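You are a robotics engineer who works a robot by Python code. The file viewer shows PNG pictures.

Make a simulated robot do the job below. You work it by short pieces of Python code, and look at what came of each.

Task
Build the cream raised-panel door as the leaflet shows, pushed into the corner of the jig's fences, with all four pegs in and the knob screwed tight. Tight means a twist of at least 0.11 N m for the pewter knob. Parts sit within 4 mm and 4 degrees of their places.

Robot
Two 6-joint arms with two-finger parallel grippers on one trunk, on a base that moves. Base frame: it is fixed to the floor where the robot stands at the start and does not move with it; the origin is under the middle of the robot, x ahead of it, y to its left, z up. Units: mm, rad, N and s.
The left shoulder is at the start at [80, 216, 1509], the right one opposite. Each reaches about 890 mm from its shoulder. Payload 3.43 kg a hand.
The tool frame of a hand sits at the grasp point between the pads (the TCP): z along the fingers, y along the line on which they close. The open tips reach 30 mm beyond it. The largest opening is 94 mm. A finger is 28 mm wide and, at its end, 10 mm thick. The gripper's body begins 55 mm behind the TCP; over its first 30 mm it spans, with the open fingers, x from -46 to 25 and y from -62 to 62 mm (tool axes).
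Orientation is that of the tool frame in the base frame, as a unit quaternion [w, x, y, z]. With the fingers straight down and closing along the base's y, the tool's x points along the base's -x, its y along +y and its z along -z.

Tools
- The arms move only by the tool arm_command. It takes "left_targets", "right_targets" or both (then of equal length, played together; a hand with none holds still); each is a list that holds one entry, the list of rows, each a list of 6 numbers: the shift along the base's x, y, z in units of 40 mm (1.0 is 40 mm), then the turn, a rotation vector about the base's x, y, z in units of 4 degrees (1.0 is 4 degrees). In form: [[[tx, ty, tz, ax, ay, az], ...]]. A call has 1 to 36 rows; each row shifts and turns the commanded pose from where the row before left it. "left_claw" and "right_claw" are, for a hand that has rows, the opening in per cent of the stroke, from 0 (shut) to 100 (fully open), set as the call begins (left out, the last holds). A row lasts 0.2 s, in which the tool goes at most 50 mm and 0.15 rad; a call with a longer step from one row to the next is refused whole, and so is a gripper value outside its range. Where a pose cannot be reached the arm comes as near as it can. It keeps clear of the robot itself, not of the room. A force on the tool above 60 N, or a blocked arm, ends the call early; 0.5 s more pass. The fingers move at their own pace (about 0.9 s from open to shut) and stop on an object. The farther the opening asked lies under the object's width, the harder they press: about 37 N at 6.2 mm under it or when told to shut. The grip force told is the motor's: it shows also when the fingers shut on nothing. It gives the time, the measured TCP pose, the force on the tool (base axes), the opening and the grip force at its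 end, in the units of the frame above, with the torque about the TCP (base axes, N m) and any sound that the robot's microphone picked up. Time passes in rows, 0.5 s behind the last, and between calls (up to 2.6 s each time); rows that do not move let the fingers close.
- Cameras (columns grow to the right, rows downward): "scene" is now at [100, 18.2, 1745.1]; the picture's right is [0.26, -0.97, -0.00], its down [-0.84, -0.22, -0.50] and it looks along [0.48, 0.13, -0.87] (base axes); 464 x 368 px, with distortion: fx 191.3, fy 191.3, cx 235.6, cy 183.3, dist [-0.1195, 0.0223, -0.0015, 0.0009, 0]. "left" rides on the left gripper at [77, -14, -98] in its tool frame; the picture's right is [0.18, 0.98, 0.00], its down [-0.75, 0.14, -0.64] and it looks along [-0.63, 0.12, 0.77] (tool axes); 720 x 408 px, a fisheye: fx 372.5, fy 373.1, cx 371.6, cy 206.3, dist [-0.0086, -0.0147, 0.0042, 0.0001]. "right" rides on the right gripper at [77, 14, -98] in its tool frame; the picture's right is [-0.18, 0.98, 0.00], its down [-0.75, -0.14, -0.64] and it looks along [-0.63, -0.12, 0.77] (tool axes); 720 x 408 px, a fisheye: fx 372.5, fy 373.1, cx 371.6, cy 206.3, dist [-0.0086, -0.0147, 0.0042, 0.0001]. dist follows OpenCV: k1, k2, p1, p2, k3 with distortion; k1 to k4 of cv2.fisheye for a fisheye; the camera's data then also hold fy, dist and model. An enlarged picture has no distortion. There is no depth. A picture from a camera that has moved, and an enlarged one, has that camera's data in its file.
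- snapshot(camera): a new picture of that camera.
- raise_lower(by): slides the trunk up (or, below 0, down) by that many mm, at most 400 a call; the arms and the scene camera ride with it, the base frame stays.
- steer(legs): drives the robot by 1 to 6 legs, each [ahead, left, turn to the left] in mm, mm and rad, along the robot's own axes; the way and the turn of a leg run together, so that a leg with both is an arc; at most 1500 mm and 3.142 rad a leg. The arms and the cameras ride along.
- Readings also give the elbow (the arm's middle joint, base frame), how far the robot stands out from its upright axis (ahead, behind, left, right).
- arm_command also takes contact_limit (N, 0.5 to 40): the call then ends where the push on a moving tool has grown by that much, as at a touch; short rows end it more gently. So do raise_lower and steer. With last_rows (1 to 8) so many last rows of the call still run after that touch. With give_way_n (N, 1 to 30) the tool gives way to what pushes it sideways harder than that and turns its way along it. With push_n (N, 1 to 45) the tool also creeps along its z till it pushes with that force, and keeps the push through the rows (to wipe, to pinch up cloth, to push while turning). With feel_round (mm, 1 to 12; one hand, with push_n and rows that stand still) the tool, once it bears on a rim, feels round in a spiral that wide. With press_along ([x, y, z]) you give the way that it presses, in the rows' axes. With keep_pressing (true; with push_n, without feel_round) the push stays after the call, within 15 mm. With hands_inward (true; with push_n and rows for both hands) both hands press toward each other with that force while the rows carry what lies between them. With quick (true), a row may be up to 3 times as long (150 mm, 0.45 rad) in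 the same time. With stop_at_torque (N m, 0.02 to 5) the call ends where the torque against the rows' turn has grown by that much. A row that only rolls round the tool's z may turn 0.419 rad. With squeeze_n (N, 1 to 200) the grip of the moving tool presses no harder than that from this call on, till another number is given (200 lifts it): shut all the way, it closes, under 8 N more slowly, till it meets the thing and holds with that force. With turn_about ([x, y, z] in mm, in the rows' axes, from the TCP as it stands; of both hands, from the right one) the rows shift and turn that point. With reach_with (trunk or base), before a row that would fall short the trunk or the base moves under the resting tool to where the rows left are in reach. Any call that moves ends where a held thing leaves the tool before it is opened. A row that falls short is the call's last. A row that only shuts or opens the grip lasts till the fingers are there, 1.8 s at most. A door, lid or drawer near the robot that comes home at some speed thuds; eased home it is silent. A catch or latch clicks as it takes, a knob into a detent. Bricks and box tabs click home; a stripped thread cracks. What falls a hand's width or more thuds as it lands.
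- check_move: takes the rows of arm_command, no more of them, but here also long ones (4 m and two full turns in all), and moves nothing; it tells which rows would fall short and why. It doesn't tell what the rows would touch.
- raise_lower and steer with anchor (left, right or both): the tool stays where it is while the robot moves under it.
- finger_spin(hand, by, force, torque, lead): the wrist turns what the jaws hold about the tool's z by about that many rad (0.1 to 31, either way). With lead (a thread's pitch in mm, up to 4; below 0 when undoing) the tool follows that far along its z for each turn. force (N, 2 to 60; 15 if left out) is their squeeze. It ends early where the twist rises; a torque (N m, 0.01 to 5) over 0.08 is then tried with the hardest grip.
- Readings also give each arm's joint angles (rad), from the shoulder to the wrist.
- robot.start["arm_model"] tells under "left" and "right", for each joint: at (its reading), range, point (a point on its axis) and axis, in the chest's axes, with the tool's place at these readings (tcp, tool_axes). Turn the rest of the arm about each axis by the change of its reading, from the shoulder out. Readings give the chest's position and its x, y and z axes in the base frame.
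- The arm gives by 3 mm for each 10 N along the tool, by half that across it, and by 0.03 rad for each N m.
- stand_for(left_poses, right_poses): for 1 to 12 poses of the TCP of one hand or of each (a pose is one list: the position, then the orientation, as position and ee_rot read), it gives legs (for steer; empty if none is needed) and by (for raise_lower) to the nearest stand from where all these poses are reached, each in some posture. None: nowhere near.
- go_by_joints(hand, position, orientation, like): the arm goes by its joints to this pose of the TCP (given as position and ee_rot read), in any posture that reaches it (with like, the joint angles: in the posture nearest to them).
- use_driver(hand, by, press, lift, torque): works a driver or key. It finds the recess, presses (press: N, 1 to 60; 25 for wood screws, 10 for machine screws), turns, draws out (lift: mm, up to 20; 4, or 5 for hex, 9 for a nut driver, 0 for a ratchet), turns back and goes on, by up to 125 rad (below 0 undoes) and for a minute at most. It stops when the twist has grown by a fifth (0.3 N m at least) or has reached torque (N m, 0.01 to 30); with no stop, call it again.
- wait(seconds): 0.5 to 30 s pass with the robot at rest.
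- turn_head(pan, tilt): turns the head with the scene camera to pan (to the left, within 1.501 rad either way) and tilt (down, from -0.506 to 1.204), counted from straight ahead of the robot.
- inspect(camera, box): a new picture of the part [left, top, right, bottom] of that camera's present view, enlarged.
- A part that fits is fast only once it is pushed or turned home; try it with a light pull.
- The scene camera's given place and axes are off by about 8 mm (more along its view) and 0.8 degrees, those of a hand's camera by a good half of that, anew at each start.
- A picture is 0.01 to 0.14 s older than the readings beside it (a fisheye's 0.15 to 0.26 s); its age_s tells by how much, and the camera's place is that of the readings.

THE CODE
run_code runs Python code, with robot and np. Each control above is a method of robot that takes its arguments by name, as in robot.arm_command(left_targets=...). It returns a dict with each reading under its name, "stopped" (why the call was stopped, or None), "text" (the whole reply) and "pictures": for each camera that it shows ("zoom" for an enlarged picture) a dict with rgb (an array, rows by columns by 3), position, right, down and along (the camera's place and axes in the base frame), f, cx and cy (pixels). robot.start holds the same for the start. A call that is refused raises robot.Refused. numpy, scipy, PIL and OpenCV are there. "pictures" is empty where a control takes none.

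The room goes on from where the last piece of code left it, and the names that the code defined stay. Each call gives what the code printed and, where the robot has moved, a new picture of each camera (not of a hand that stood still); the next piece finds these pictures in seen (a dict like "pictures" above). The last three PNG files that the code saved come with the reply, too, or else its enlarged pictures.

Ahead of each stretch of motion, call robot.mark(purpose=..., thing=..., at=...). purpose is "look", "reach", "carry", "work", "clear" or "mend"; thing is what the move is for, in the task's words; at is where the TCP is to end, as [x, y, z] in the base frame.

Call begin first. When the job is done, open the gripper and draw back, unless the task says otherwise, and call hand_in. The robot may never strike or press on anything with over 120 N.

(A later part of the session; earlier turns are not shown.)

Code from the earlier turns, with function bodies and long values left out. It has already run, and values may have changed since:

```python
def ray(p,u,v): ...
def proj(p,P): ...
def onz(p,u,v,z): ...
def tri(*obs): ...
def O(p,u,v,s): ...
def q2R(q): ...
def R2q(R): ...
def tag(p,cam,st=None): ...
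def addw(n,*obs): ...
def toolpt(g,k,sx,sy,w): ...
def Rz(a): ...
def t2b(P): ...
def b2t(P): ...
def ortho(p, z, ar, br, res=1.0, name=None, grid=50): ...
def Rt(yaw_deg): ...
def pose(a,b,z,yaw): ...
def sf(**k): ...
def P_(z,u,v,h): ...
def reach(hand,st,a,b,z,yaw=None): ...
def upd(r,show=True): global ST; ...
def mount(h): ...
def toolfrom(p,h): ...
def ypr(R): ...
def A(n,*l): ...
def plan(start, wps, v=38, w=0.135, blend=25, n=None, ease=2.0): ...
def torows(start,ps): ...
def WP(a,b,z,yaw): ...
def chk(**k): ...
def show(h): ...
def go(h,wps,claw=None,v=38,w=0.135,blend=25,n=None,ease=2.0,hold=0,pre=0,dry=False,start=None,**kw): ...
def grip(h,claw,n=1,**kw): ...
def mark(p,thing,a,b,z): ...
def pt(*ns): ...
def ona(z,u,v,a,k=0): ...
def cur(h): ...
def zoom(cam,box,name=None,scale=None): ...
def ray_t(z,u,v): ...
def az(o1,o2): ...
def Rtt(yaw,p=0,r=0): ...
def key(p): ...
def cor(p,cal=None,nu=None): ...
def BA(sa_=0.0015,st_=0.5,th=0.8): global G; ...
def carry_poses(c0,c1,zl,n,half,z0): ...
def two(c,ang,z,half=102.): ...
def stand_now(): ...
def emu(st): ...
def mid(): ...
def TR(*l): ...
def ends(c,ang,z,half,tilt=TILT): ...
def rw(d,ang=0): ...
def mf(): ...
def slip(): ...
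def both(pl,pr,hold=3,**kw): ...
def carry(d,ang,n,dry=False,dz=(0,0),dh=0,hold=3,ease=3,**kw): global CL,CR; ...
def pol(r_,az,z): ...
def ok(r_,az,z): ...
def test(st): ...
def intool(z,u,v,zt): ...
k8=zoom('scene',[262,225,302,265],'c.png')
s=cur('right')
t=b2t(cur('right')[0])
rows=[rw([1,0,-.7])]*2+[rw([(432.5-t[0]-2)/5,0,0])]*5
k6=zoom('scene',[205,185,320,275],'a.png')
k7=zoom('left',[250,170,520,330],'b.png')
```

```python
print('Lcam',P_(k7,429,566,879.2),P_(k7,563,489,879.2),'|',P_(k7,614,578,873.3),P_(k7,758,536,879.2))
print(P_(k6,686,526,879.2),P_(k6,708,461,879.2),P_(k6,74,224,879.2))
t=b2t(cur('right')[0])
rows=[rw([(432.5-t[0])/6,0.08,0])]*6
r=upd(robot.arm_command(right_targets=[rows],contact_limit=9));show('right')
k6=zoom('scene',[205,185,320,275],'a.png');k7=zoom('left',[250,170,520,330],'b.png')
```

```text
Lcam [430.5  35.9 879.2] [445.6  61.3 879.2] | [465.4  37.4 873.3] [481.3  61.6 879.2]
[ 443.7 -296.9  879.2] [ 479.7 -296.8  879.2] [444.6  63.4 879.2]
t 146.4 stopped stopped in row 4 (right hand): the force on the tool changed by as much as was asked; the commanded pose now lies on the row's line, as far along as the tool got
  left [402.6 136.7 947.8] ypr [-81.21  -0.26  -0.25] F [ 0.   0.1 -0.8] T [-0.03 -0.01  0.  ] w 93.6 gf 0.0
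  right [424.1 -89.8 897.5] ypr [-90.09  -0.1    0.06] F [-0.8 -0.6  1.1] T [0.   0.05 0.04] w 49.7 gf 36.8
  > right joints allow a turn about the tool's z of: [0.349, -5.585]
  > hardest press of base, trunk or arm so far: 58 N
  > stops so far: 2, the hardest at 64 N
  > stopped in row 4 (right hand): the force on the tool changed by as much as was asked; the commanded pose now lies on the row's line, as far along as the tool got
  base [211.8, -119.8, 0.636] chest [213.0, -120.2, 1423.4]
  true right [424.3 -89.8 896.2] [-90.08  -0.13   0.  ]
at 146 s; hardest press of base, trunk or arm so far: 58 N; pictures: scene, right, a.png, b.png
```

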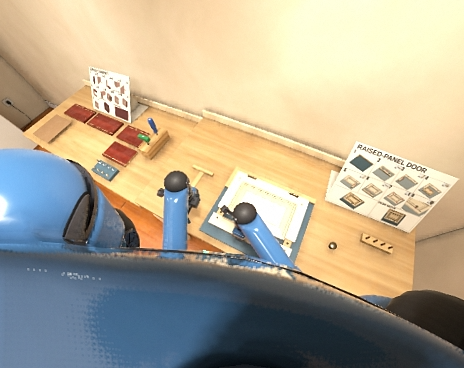

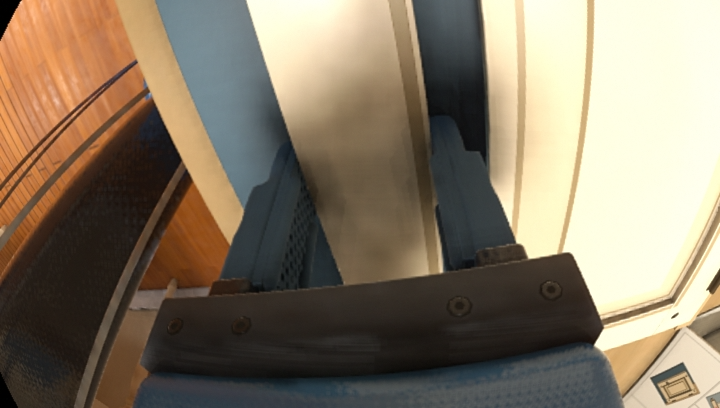

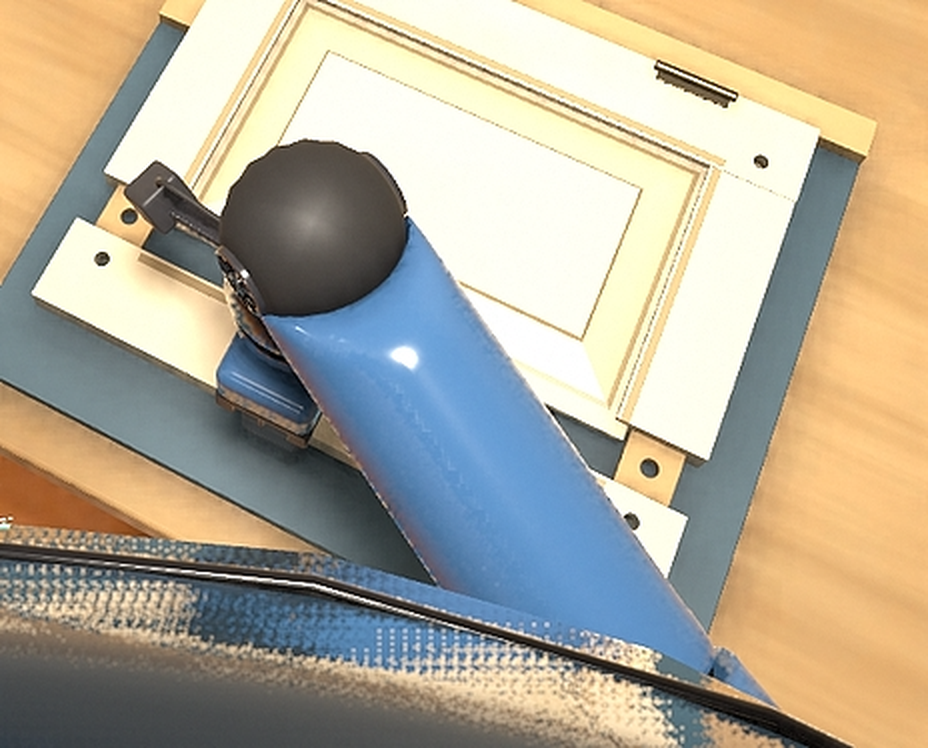

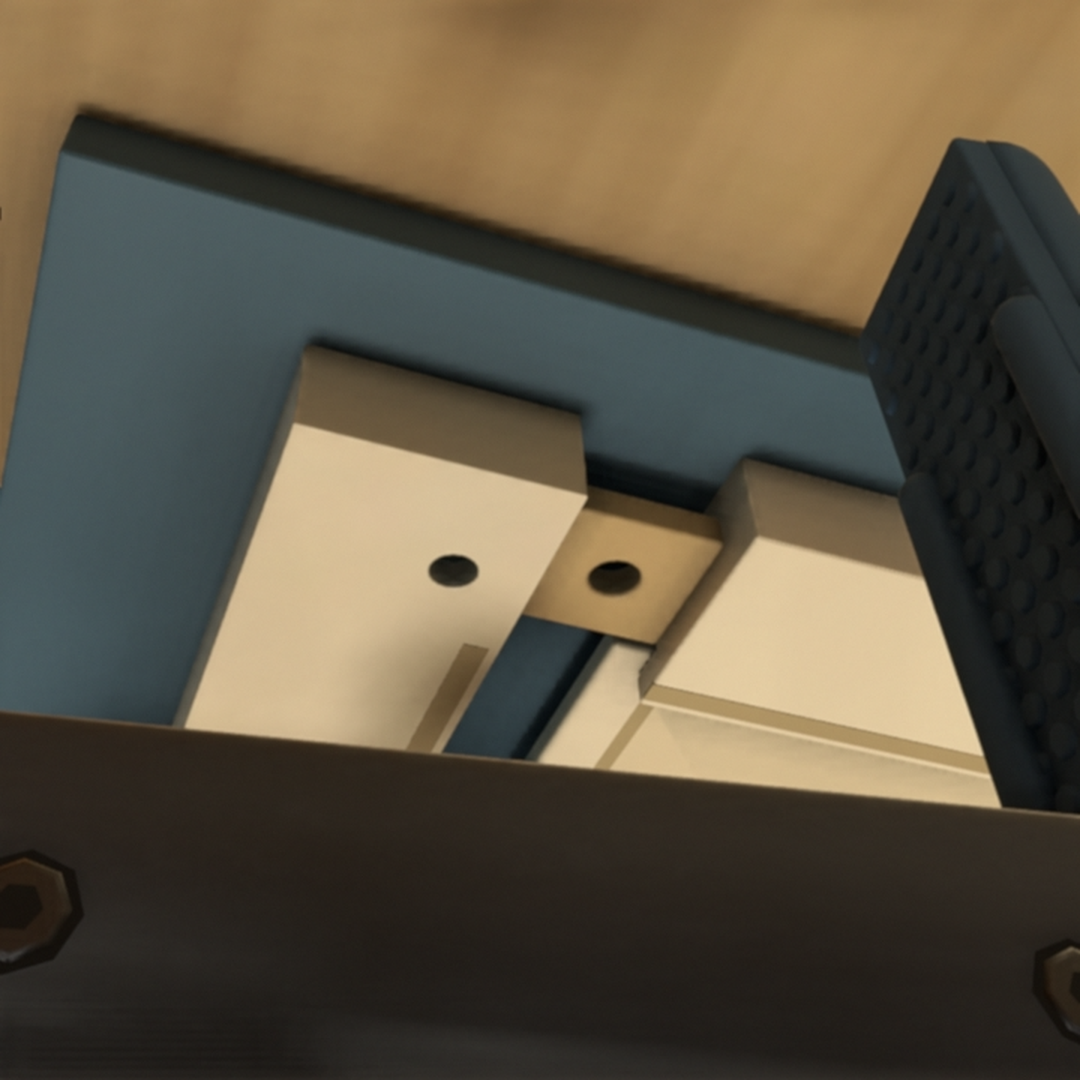

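```python
print(P_(k6,689,517,879.2),P_(k6,78,218,879.2))
rows=[rw([1.25,0,0.15])]*2+[[0.]*6]*3
r=upd(robot.arm_command(right_targets=[rows]));show('right');mf()
k7=zoom('left',[350,215,470,310],'b.png');k8=zoom('scene',[272,238,298,260],'c.png');k6=zoom('scene',[208,205,236,230],'a.png')
```

```text
[ 448.6 -297.   879.2] [448.7  63.1 879.2]
t 147.4 stopped None
  left [402.5 136.7 947.8] ypr [-81.21  -0.26  -0.25] F [ 0.7 -0.6  0.1] T [ 0.02  0.07 -0.02] w 93.6 gf 0.1
  right [426.  -90.2 896.7] ypr [-90.09   0.06   0.1 ] F [-0.6  0.1  1.1] T [ 0.05  0.05 -0.04] w 49.7 gf 36.7
  > left_mean force: [0.28, -0.1, -0.07]
  > right_mean force: [-0.64, -0.44, 0.83]
  > right joints allow a turn about the tool's z of: [0.349, -5.585]
  > hardest press of base, trunk or arm so far: 58 N
  > stops so far: 2, the hardest at 64 N
  base [211.7, -119.8, 0.636] chest [212.9, -120.1, 1423.4]
  true right [427.1 -89.9 895.9] [-90.15  -0.02  -0.04]
left mean F [ 0.2 -0.2 -0.1]
right mean F [-0.8 -0.1  0.8]
at 147 s; hardest press of base, trunk or arm so far: 58 N; pictures: scene, b.png, c.png, a.png
```

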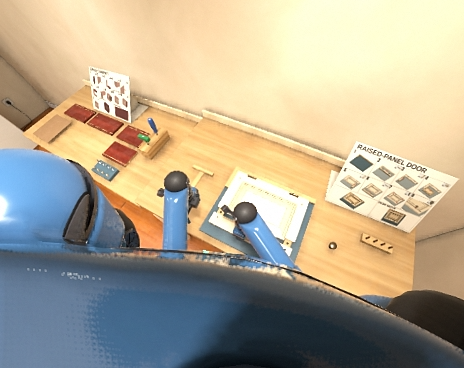

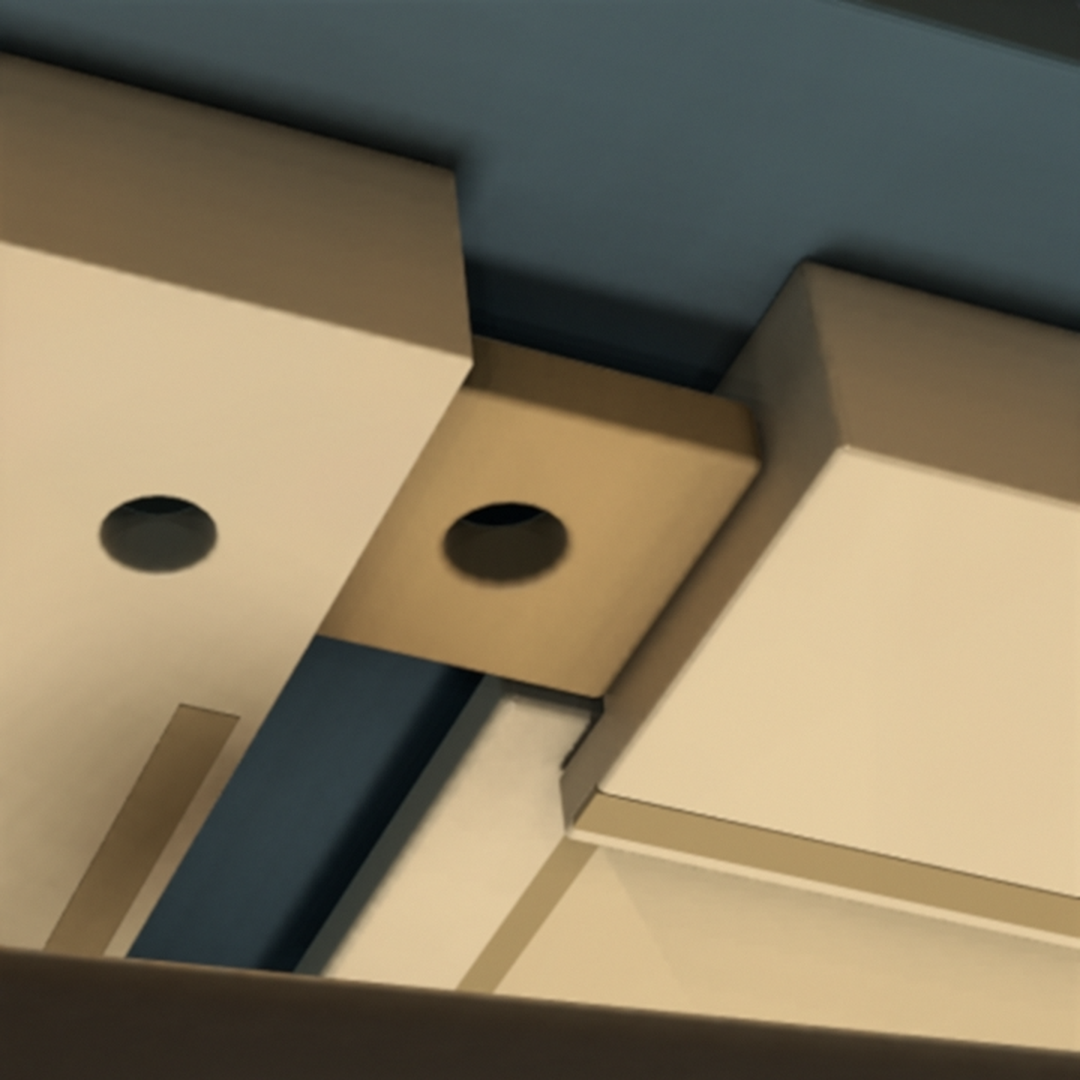

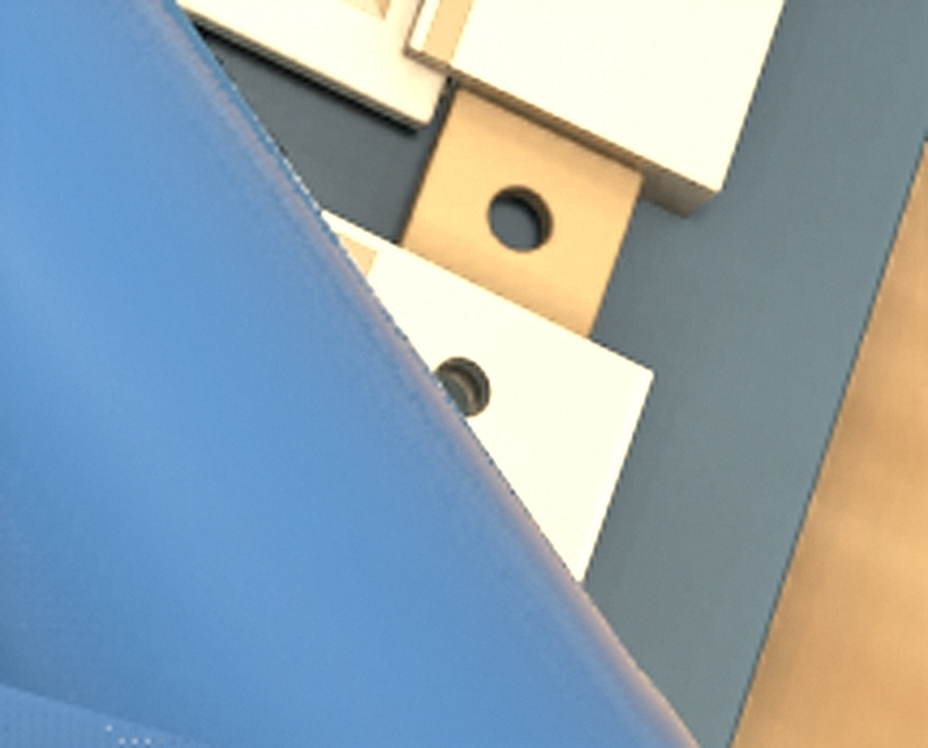

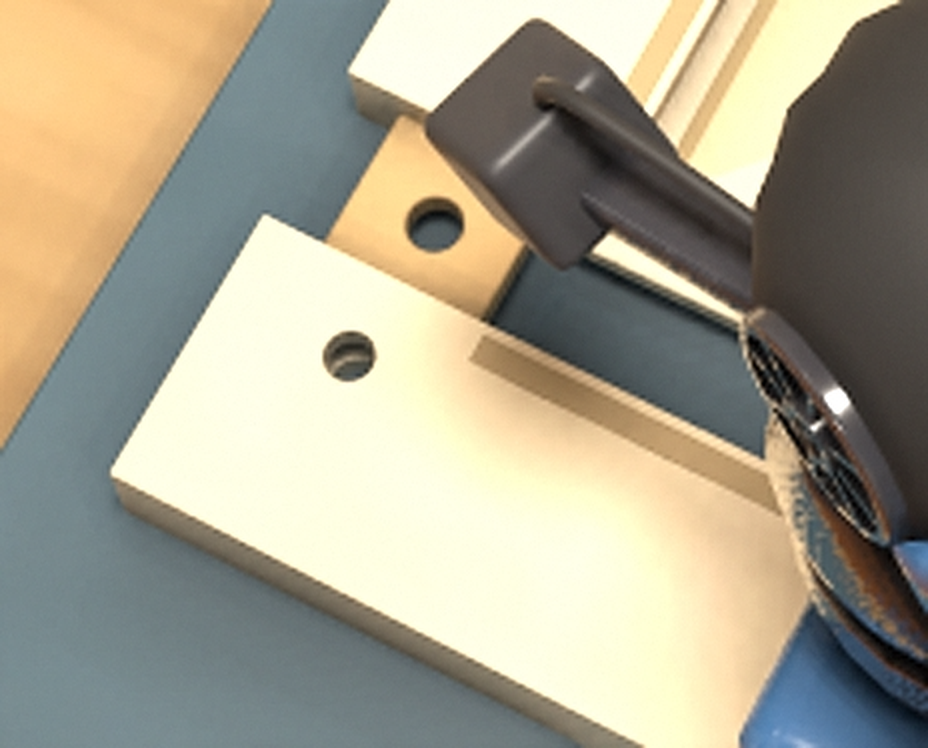

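```python
print(P_(k8,654,372,879.2),P_(k6,265,213,879.2),P_(k8,460,387,879.2),P_(k8,521,218,873),P_(k6,349,356,879.2),P_(k6,436,224,873))
rows=[rw([2,0,0.1])]*3+[[0.]*6]*2
r=upd(robot.arm_command(right_targets=[rows],contact_limit=14));show('right')
k8=zoom('scene',[205,185,320,275],'c.png');k5=zoom('right',[380,60,560,260],'a.png')
```

```text
[ 450.5 -296.6  879.2] [451.6  63.6 879.2] [ 435.4 -271.4  879.2] [ 464.8 -272.2  873. ] [436.2  38.8 879.2] [464.5  38.7 873. ]
t 148.6 stopped None
  left [402.4 136.8 947.8] ypr [-81.21  -0.26  -0.25] F [ 0.6 -0.6  0. ] T [-0.03 -0.01 -0.02] w 93.6 gf 0.0
  right [434.  -89.5 897.4] ypr [-90.09  -0.06  -0.1 ] F [-0.1  1.5  0.4] T [-0.05  0.08 -0.03] w 49.7 gf 37.3
  > left_mean force: [-0.09, 0.11, -0.07]
  > right_mean force: [-0.55, -0.43, 0.98]
  > right joints allow a turn about the tool's z of: [0.349, -5.585]
  > hardest press of base, trunk or arm so far: 58 N
  > stops so far: 2, the hardest at 64 N
  base [211.7, -119.8, 0.636] chest [212.7, -120.0, 1423.4]
  true right [434.3 -89.3 896.5] [-90.07  -0.15  -0.13]
at 149 s; hardest press of base, trunk or arm so far: 58 N; pictures: scene, right, c.png, a.png
```

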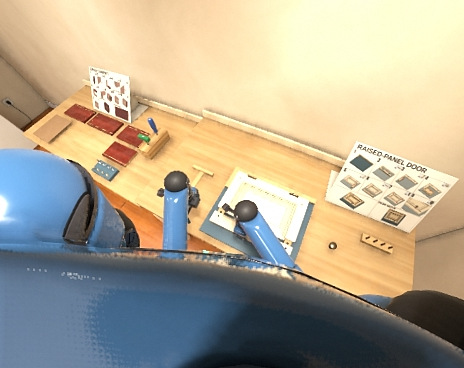

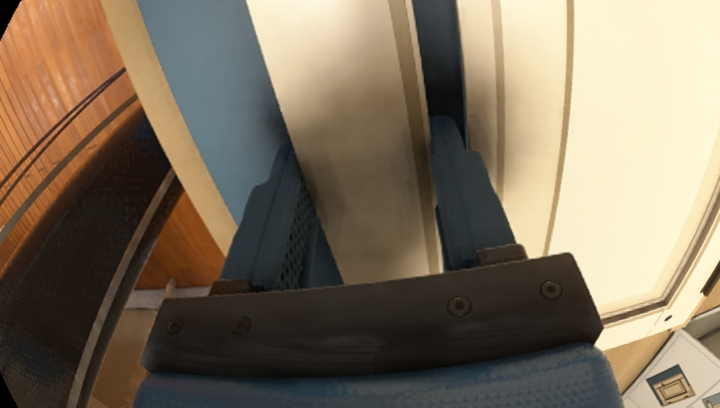

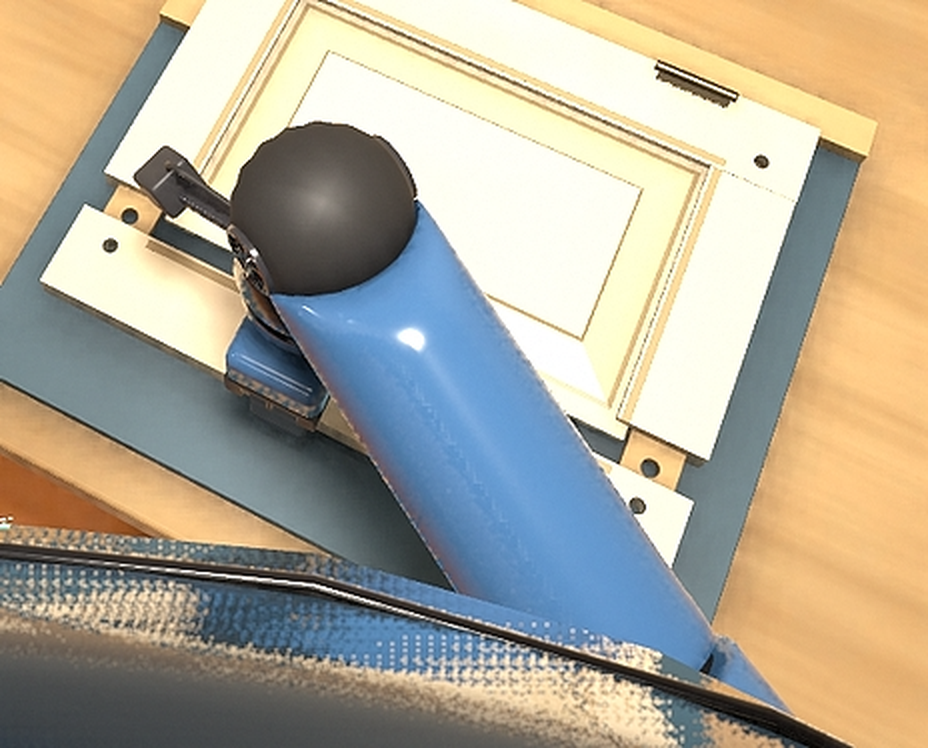

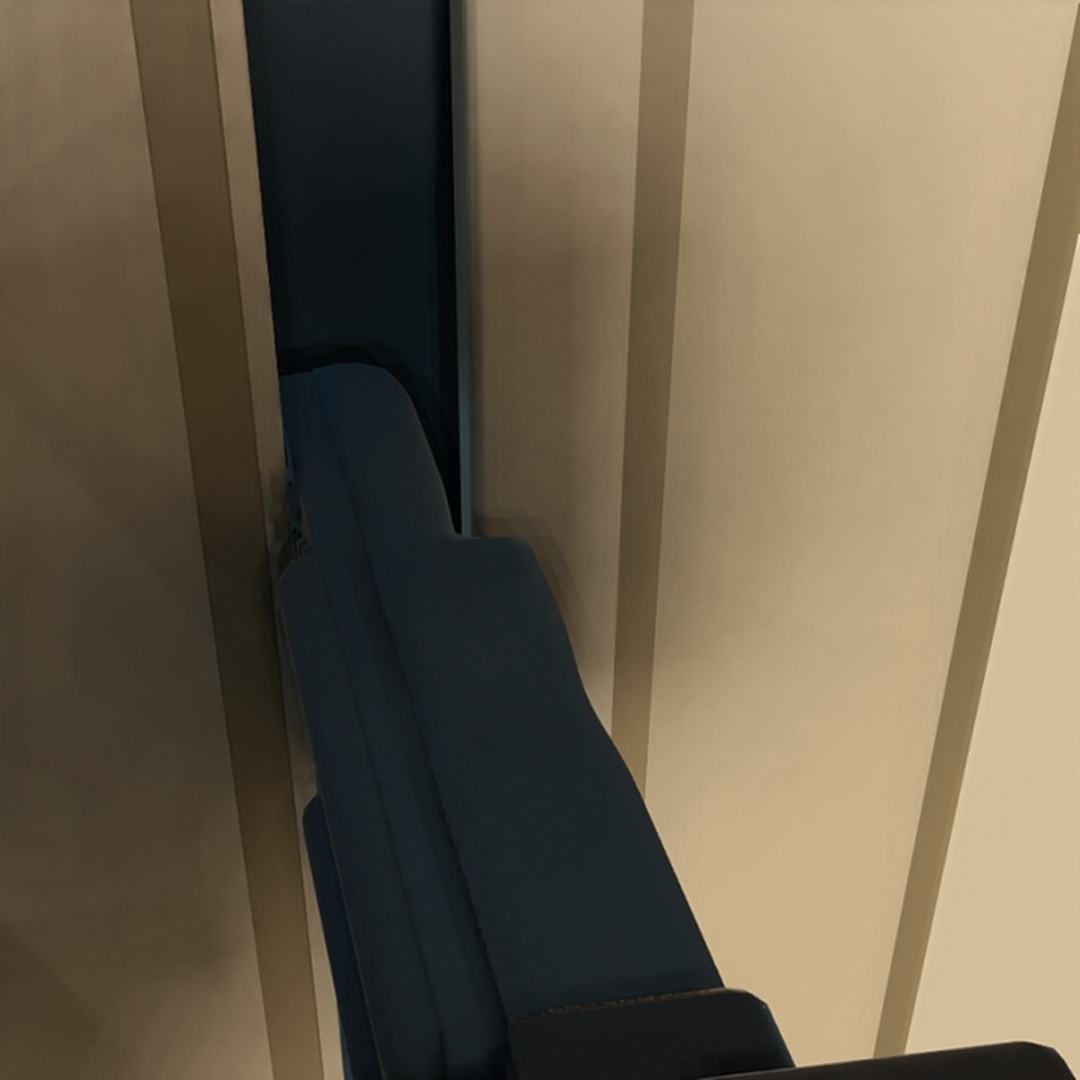

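```python
print(P_(k5,243,0,879.2),P_(k5,470,100,873.2),P_(k5,472,500,873.2),b2t(k5['tool']['right'][0]))
mark('clear','knob stile',434,-89,925)
s=cur('right');t=b2t(s[0])
rows=[[0.]*6]*3+[rw([0,0,3]),rw([0,0,6]),rw([0,0,9]),rw([0,0,10])]
r=upd(robot.arm_command(right_targets=[rows],right_claw=57,contact_limit=8));show('right')
k8=zoom('scene',[205,185,320,275],'c.png')
```

```text
[459.6 -42.  879.2] [474.9 -53.2 873.2] [474.5 -85.2 873.2] [434.55385459 -89.13378908 895.87972408]
t 150.8 stopped None
  left [402.6 136.9 947.7] ypr [-81.21  -0.26  -0.25] F [-1.   0.   0.4] T [0.01 0.02 0.03] w 93.6 gf 0.0
  right [432.9 -90.1 923.5] ypr [-90.09   0.15   0.45] F [ 0.2 -0.6  0.2] T [ 0.   -0.01 -0.03] w 53.7 gf 0.1
  > right joints allow a turn about the tool's z of: [0.349, -5.585]
  > hardest press of base, trunk or arm so far: 58 N
  > stops so far: 2, the hardest at 64 N
  base [211.7, -119.8, 0.636] chest [212.9, -119.9, 1423.4]
  true right [433.5 -89.3 923.2] [-90.09   0.06   0.4 ]
at 151 s; hardest press of base, trunk or arm so far: 58 N; pictures: scene, right, c.png
```

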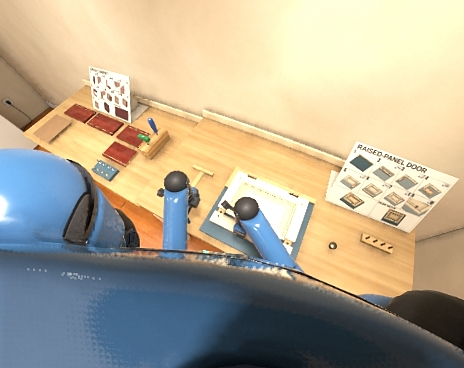

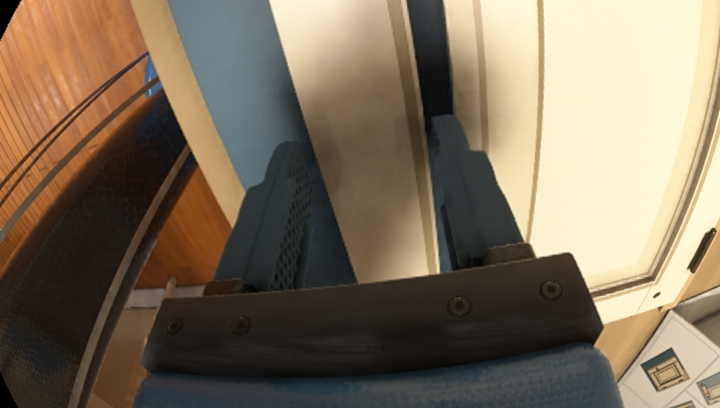

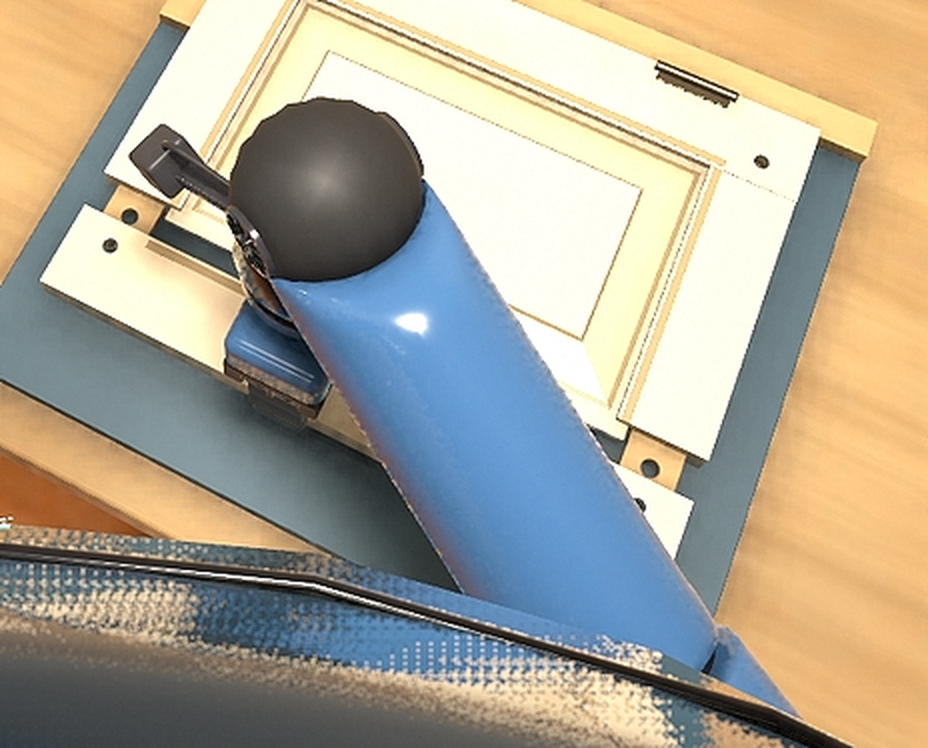

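```python
s=cur('right')
ps=plan(s,[WP(389,-124,923,0)],v=30,w=.145,ease=1.2);ps+=plan(ps[-1],[WP(390,-124,897,0)],n=3,ease=1)
rows=torows(s,ps);c=chk(right_targets=[rows])
if c['text'].startswith('every'):
    mark('work','knob stile',417,-124,897)
    r=upd(robot.arm_command(right_targets=[rows],right_claw=100));show('right')
    r=go('right',[(422,-124,897,0)],n=9,ease=.5,contact_limit=12)
    k8=zoom('scene',[205,185,320,275],'c.png');k5=zoom('right',[0,80,260,300],'a.png');k7=zoom('left',[350,215,470,310],'b.png')
```

```text
every row is in reach
t 154.5 stopped None
  left [402.5 136.8 947.8] ypr [-81.21  -0.26  -0.25] F [ 0.3 -0.  -1. ] T [0.03 0.01 0.02] w 93.6 gf 0.1
  right [ 390.8 -123.   897.4] ypr [ 0.07 -0.11 -0.02] F [-0.2  1.4 -0.5] T [-0.01 -0.02  0.02] w 93.3 gf 0.2
  > right joints allow a turn about the tool's z of: [1.745, -4.014]
  > hardest press of base, trunk or arm so far: 58 N
  > stops so far: 2, the hardest at 64 N
  base [211.7, -119.8, 0.636] chest [212.9, -120.0, 1423.4]
  true right [ 390.3 -122.6  897. ] [-0.02 -0.14 -0.02]
t 157.0 stopped stopped in row 9 (right hand): the force on the tool changed by as much as was asked; the commanded pose now lies on the row's line, as far along as the tool got
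  left [402.6 136.8 947.8] ypr [-81.21  -0.26  -0.25] F [0.3 0.5 0.6] T [0. 0. 0.] w 93.6 gf 0.1
  right [ 416.9 -125.7  898.4] ypr [ 0.07  0.25 -0.06] F [-0.1 -0.3 -0.9] T [-0.05  0.04  0.01] w 93.3 gf 0.1
  > right joints allow a turn about the tool's z of: [1.92, -4.014]
  > hardest press of base, trunk or arm so far: 58 N
  > stops so far: 2, the hardest at 64 N
  > stopped in row 9 (right hand): the force on the tool changed by as much as was asked; the commanded pose now lies on the row's line, as far along as the tool got
  base [211.9, -119.7, 0.636] chest [212.9, -120.0, 1423.4]
  true right [ 417.2 -125.9  898.2] [ 0.03  0.14 -0.02]
at 157 s; hardest press of base, trunk or arm so far: 58 N; pictures: scene, right, c.png, a.png, b.png
```

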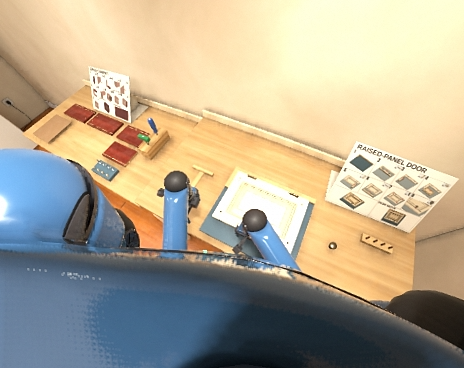

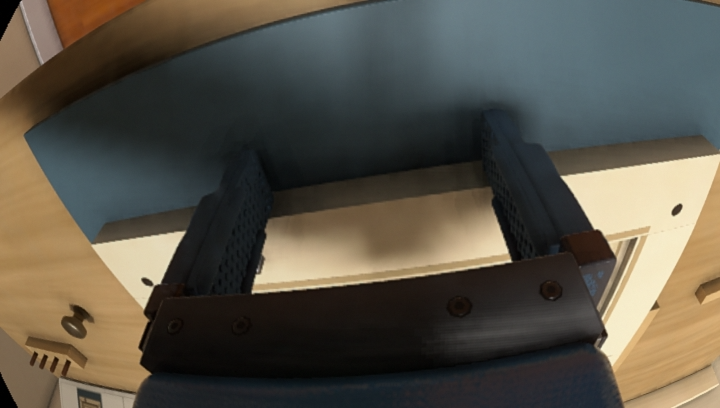

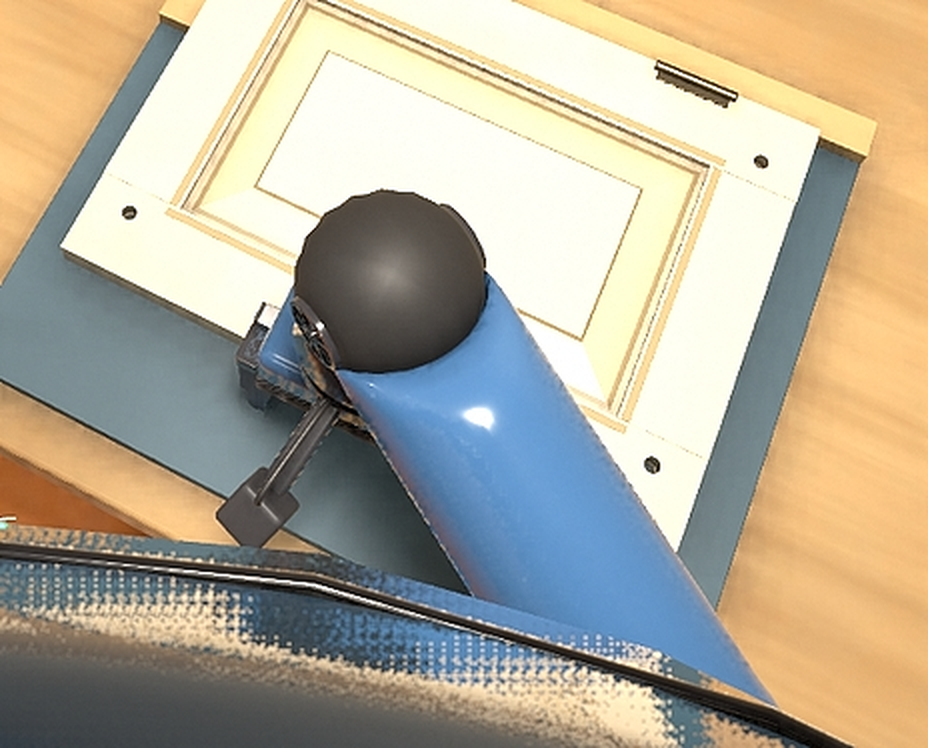

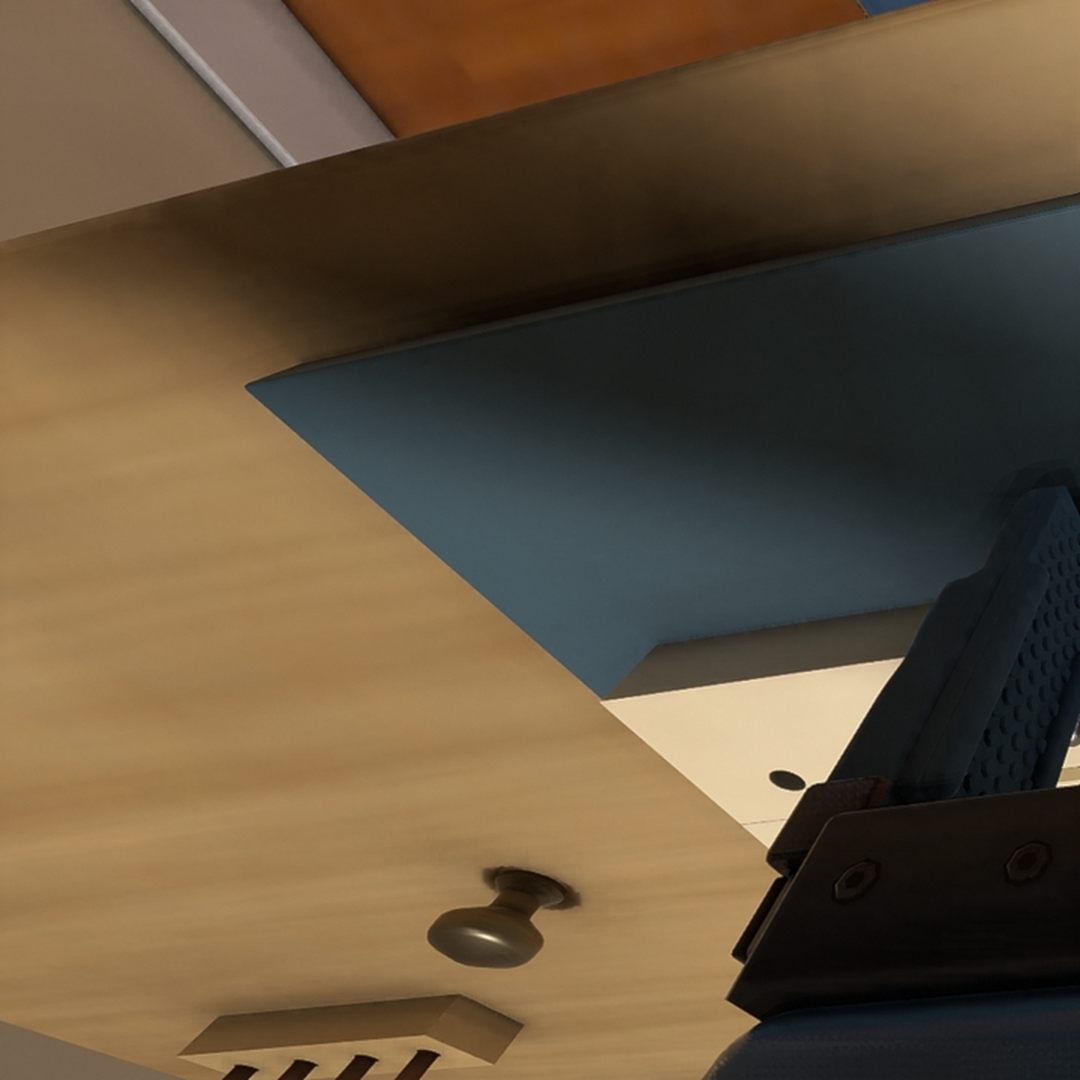

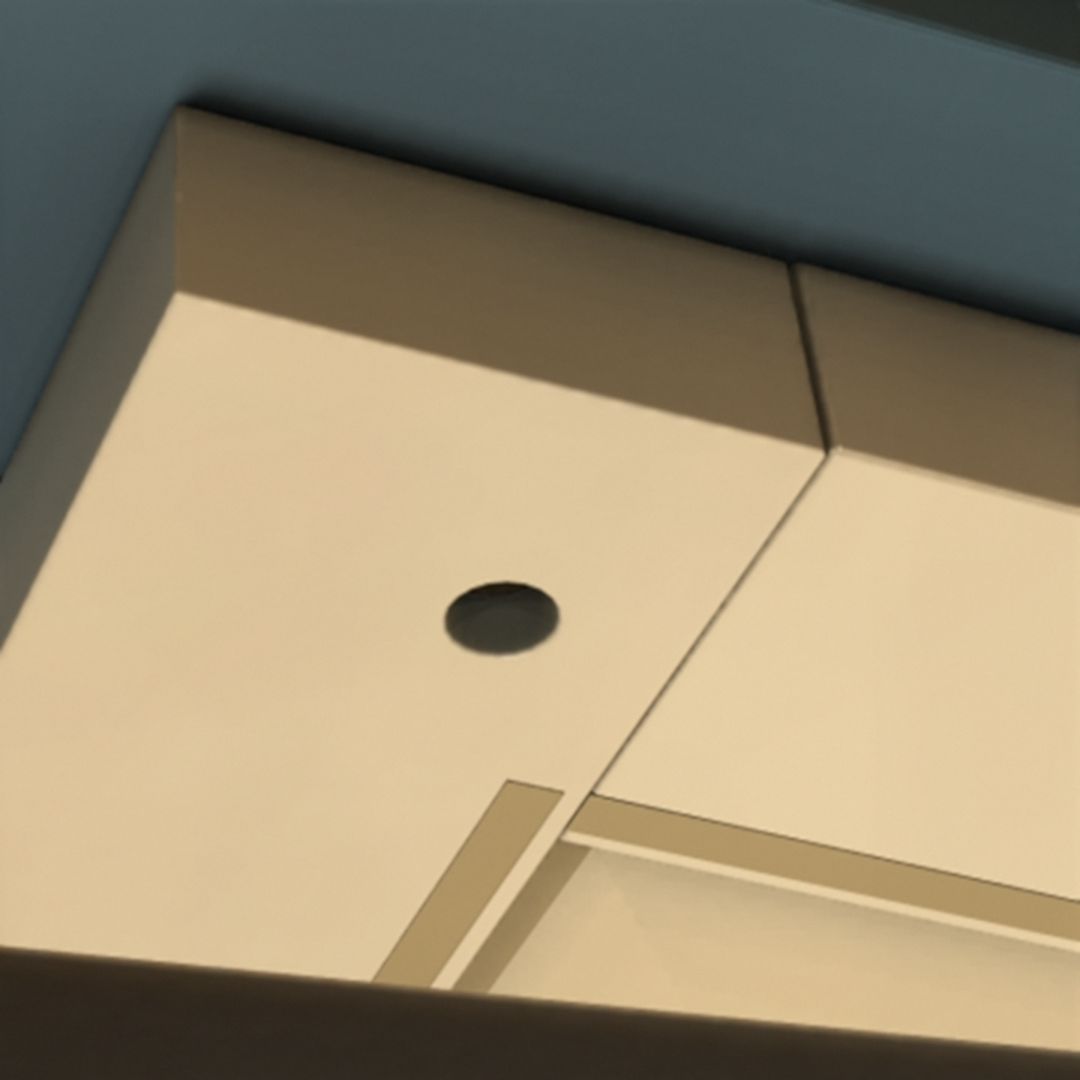

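```python
mark('reach','peg',635,-585,909.5)
sR=cur('right');sL=cur('left');t=b2t(sR[0])
pR=plan(sR,[WP(t[0]-7,t[1],t[2]+1,0)],n=2,ease=.5)
pR+=plan(pR[-1],[WP(t[0]-7,t[1],938,0)],n=3,ease=1)
pR+=plan(pR[-1],[WP(635,-585,940,0)],v=42,ease=2)
pR+=plan(pR[-1],[WP(635,-585,925,0)],n=2,ease=1)
pL=[sL]*3+plan(sL,[WP(405,270,948,-81)],v=30,ease=2);pL+=[pL[-1]]*(len(pR)-len(pL))
rL,rR=torows(sL,pL),torows(sR,pR);c=chk(left_targets=[rL],right_targets=[rR])
if c['text'].startswith('every'):
    r=upd(robot.arm_command(left_targets=[rL[:5]],right_targets=[rR[:5]]),False)
    r=upd(robot.arm_command(left_targets=[rL[5:]],right_targets=[rR[5:]],right_claw=26));show('right')
    g1=zoom('right',[290,60,450,220],'a.png');g2=zoom('scene',[205,160,320,262],'b.png')
```

```text
every row is in reach
t 162.3 stopped None
  left [405.6 270.9 947.2] ypr [-80.95   0.05   0.1 ] F [-1.1 -0.3 -0.4] T [-0.   -0.01  0.  ] w 93.6 gf 0.0
  right [ 635.3 -586.   925.5] ypr [ 0.07  0.25 -0.06] F [ 0.8  0.4 -0.2] T [0.   0.01 0.02] w 23.8 gf 0.1
  > left joints allow a turn about the tool's z of: [0.698, -5.236]
  > right joints allow a turn about the tool's z of: [3.491, -2.443]
  > hardest press of base, trunk or arm so far: 58 N
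  > stops so far: 2, the hardest at 64 N
  base [211.7, -119.8, 0.636] chest [213.2, -120.0, 1423.4]
  true right [ 635.  -585.2  925.5] [ 0.11  0.14 -0.14]
at 162 s; hardest press of base, trunk or arm so far: 58 N; pictures: scene, right, left, a.png, b.png
```

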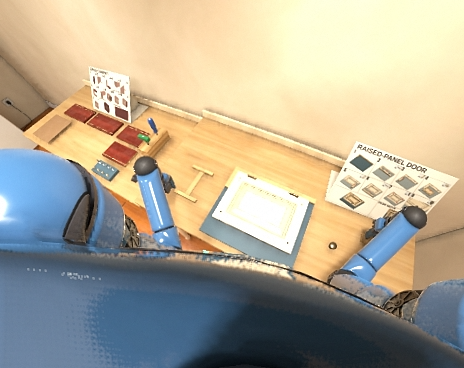

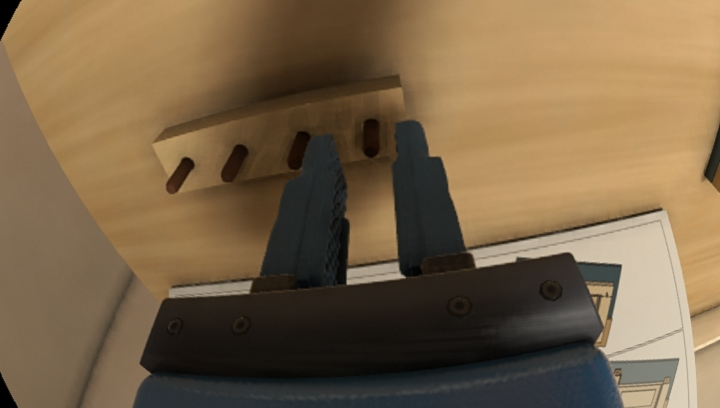

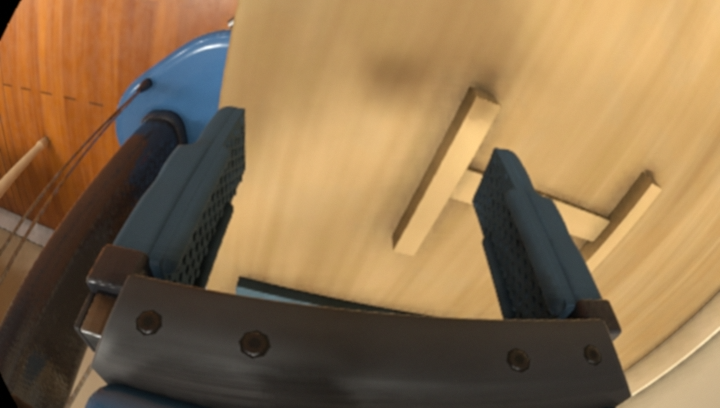

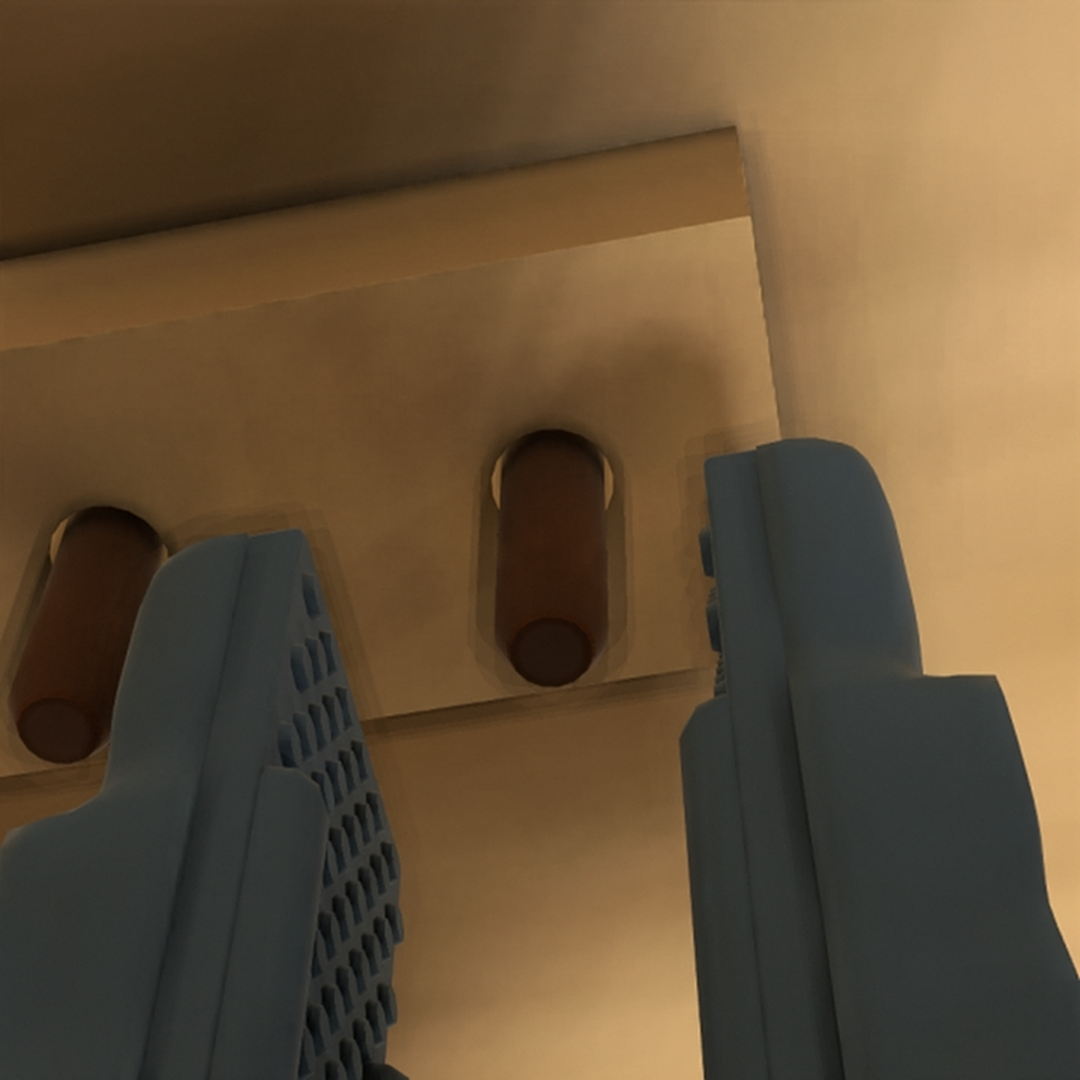

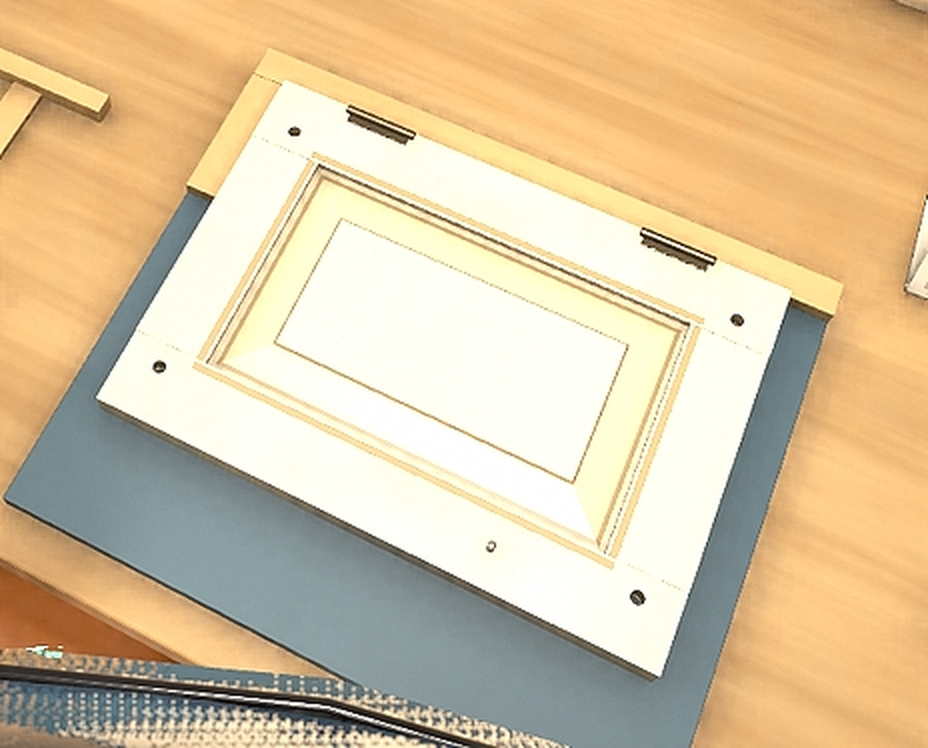

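```python
print('holes',[P_(g2,u,v,879.2) for u,v in((294,131),(159,367),(737,320),(637,598))],'stud',P_(g2,490,548,879.2))
hp=P_(g1,552,484,865.9);tp=ona(g1,551,651,hp[0]);print(hp,tp,P_(g1,551,651,888.6),P_(g1,750,216,865.9),ona(g1,736,126,P_(g1,750,216,865.9)[0]))
print('widths',P_(g1,491,484,865.9),P_(g1,613,484,865.9),P_(g1,496,620,886),P_(g1,607,620,886),P_(g1,512,651,888.6),P_(g1,590,651,888.6))
def rel(z,P):  # offset of a table-frame point from the TCP as that picture has it
    return P-b2t(z['tool'][z['cam']][0])
d=rel(g1,hp);print(d)
def step(d,n=3,ease=1,hold=0,claw=None,R=None,**kw):
    s=cur('right');return go('right',[(s[0]+t2b(d),s[1] if R is None else R)],n=n,ease=ease,hold=hold,claw=claw,start=s,**kw)
r=step([d[0],d[1],909.5-b2t(cur('right')[0])[2]],R=Rt(0))
r=grip('right',0)
g3=zoom('right',[290,60,450,220],'a.png')
```

```text
holes [array([655.1,  39.4, 879.2]), array([464.4,  38.9, 879.2]), array([ 655.1, -271.4,  879.2]), array([ 464.5, -271.5,  879.2])] stud [ 453.2 -186.4  879.2]
[ 636.1 -584.5  865.9] [ 636.1 -584.4  890. ] [ 636.9 -584.6  888.6] [ 618.2 -567.   865.9] [ 618.2 -567.   848. ]
widths [ 635.2 -589.   865.9] [ 636.9 -579.9  865.9] [ 635.3 -588.2  886. ] [ 636.7 -580.6  886. ] [ 636.4 -587.2  888.6] [ 637.4 -582.   888.6]
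[  1.2904193    0.25474239 -59.61375667]
t 163.3 stopped None
  left [405.5 270.9 947.2] ypr [-80.95   0.05   0.1 ] F [ 0.3 -0.5 -0.3] T [-0.04 -0.02 -0.01] w 93.6 gf 0.1
  right [ 635.8 -585.9  909.6] ypr [ 0.07  0.25 -0.06] F [-0.2 -0.9 -0.2] T [ 0.02 -0.01  0.01] w 23.8 gf 0.0
  > right joints allow a turn about the tool's z of: [3.491, -2.443]
  > hardest press of base, trunk or arm so far: 58 N
  > stops so far: 2, the hardest at 64 N
  base [211.8, -119.8, 0.636] chest [213.1, -120.0, 1423.4]
  true right [ 636.3 -585.3  909.1] [ 0.11  0.21 -0.07]
t 164.1 stopped None
  left [405.4 271.  947.2] ypr [-80.95   0.05   0.1 ] F [-0.6 -0.7 -0.2] T [-0.01 -0.02 -0.01] w 93.6 gf 0.1
  right [ 635.7 -585.8  909.3] ypr [ 0.07 -0.25  0.06] F [ 0.2 -0.4 -0.4] T [ 0.04  0.01 -0.02] w 6.4 gf 36.6
  > left_mean force: [0.02, 0.34, 0.03]
  > right_mean force: [0.04, 0.02, -0.09]
  > right joints allow a turn about the tool's z of: [3.491, -2.443]
  > hardest press of base, trunk or arm so far: 58 N
  > stops so far: 2, the hardest at 64 N
  base [211.7, -119.8, 0.636] chest [213.0, -119.9, 1423.4]
  true right [ 636.  -585.2  909.1] [ 0.08 -0.3   0.07]
at 164 s; hardest press of base, trunk or arm so far: 58 N; pictures: scene, right, a.png
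```

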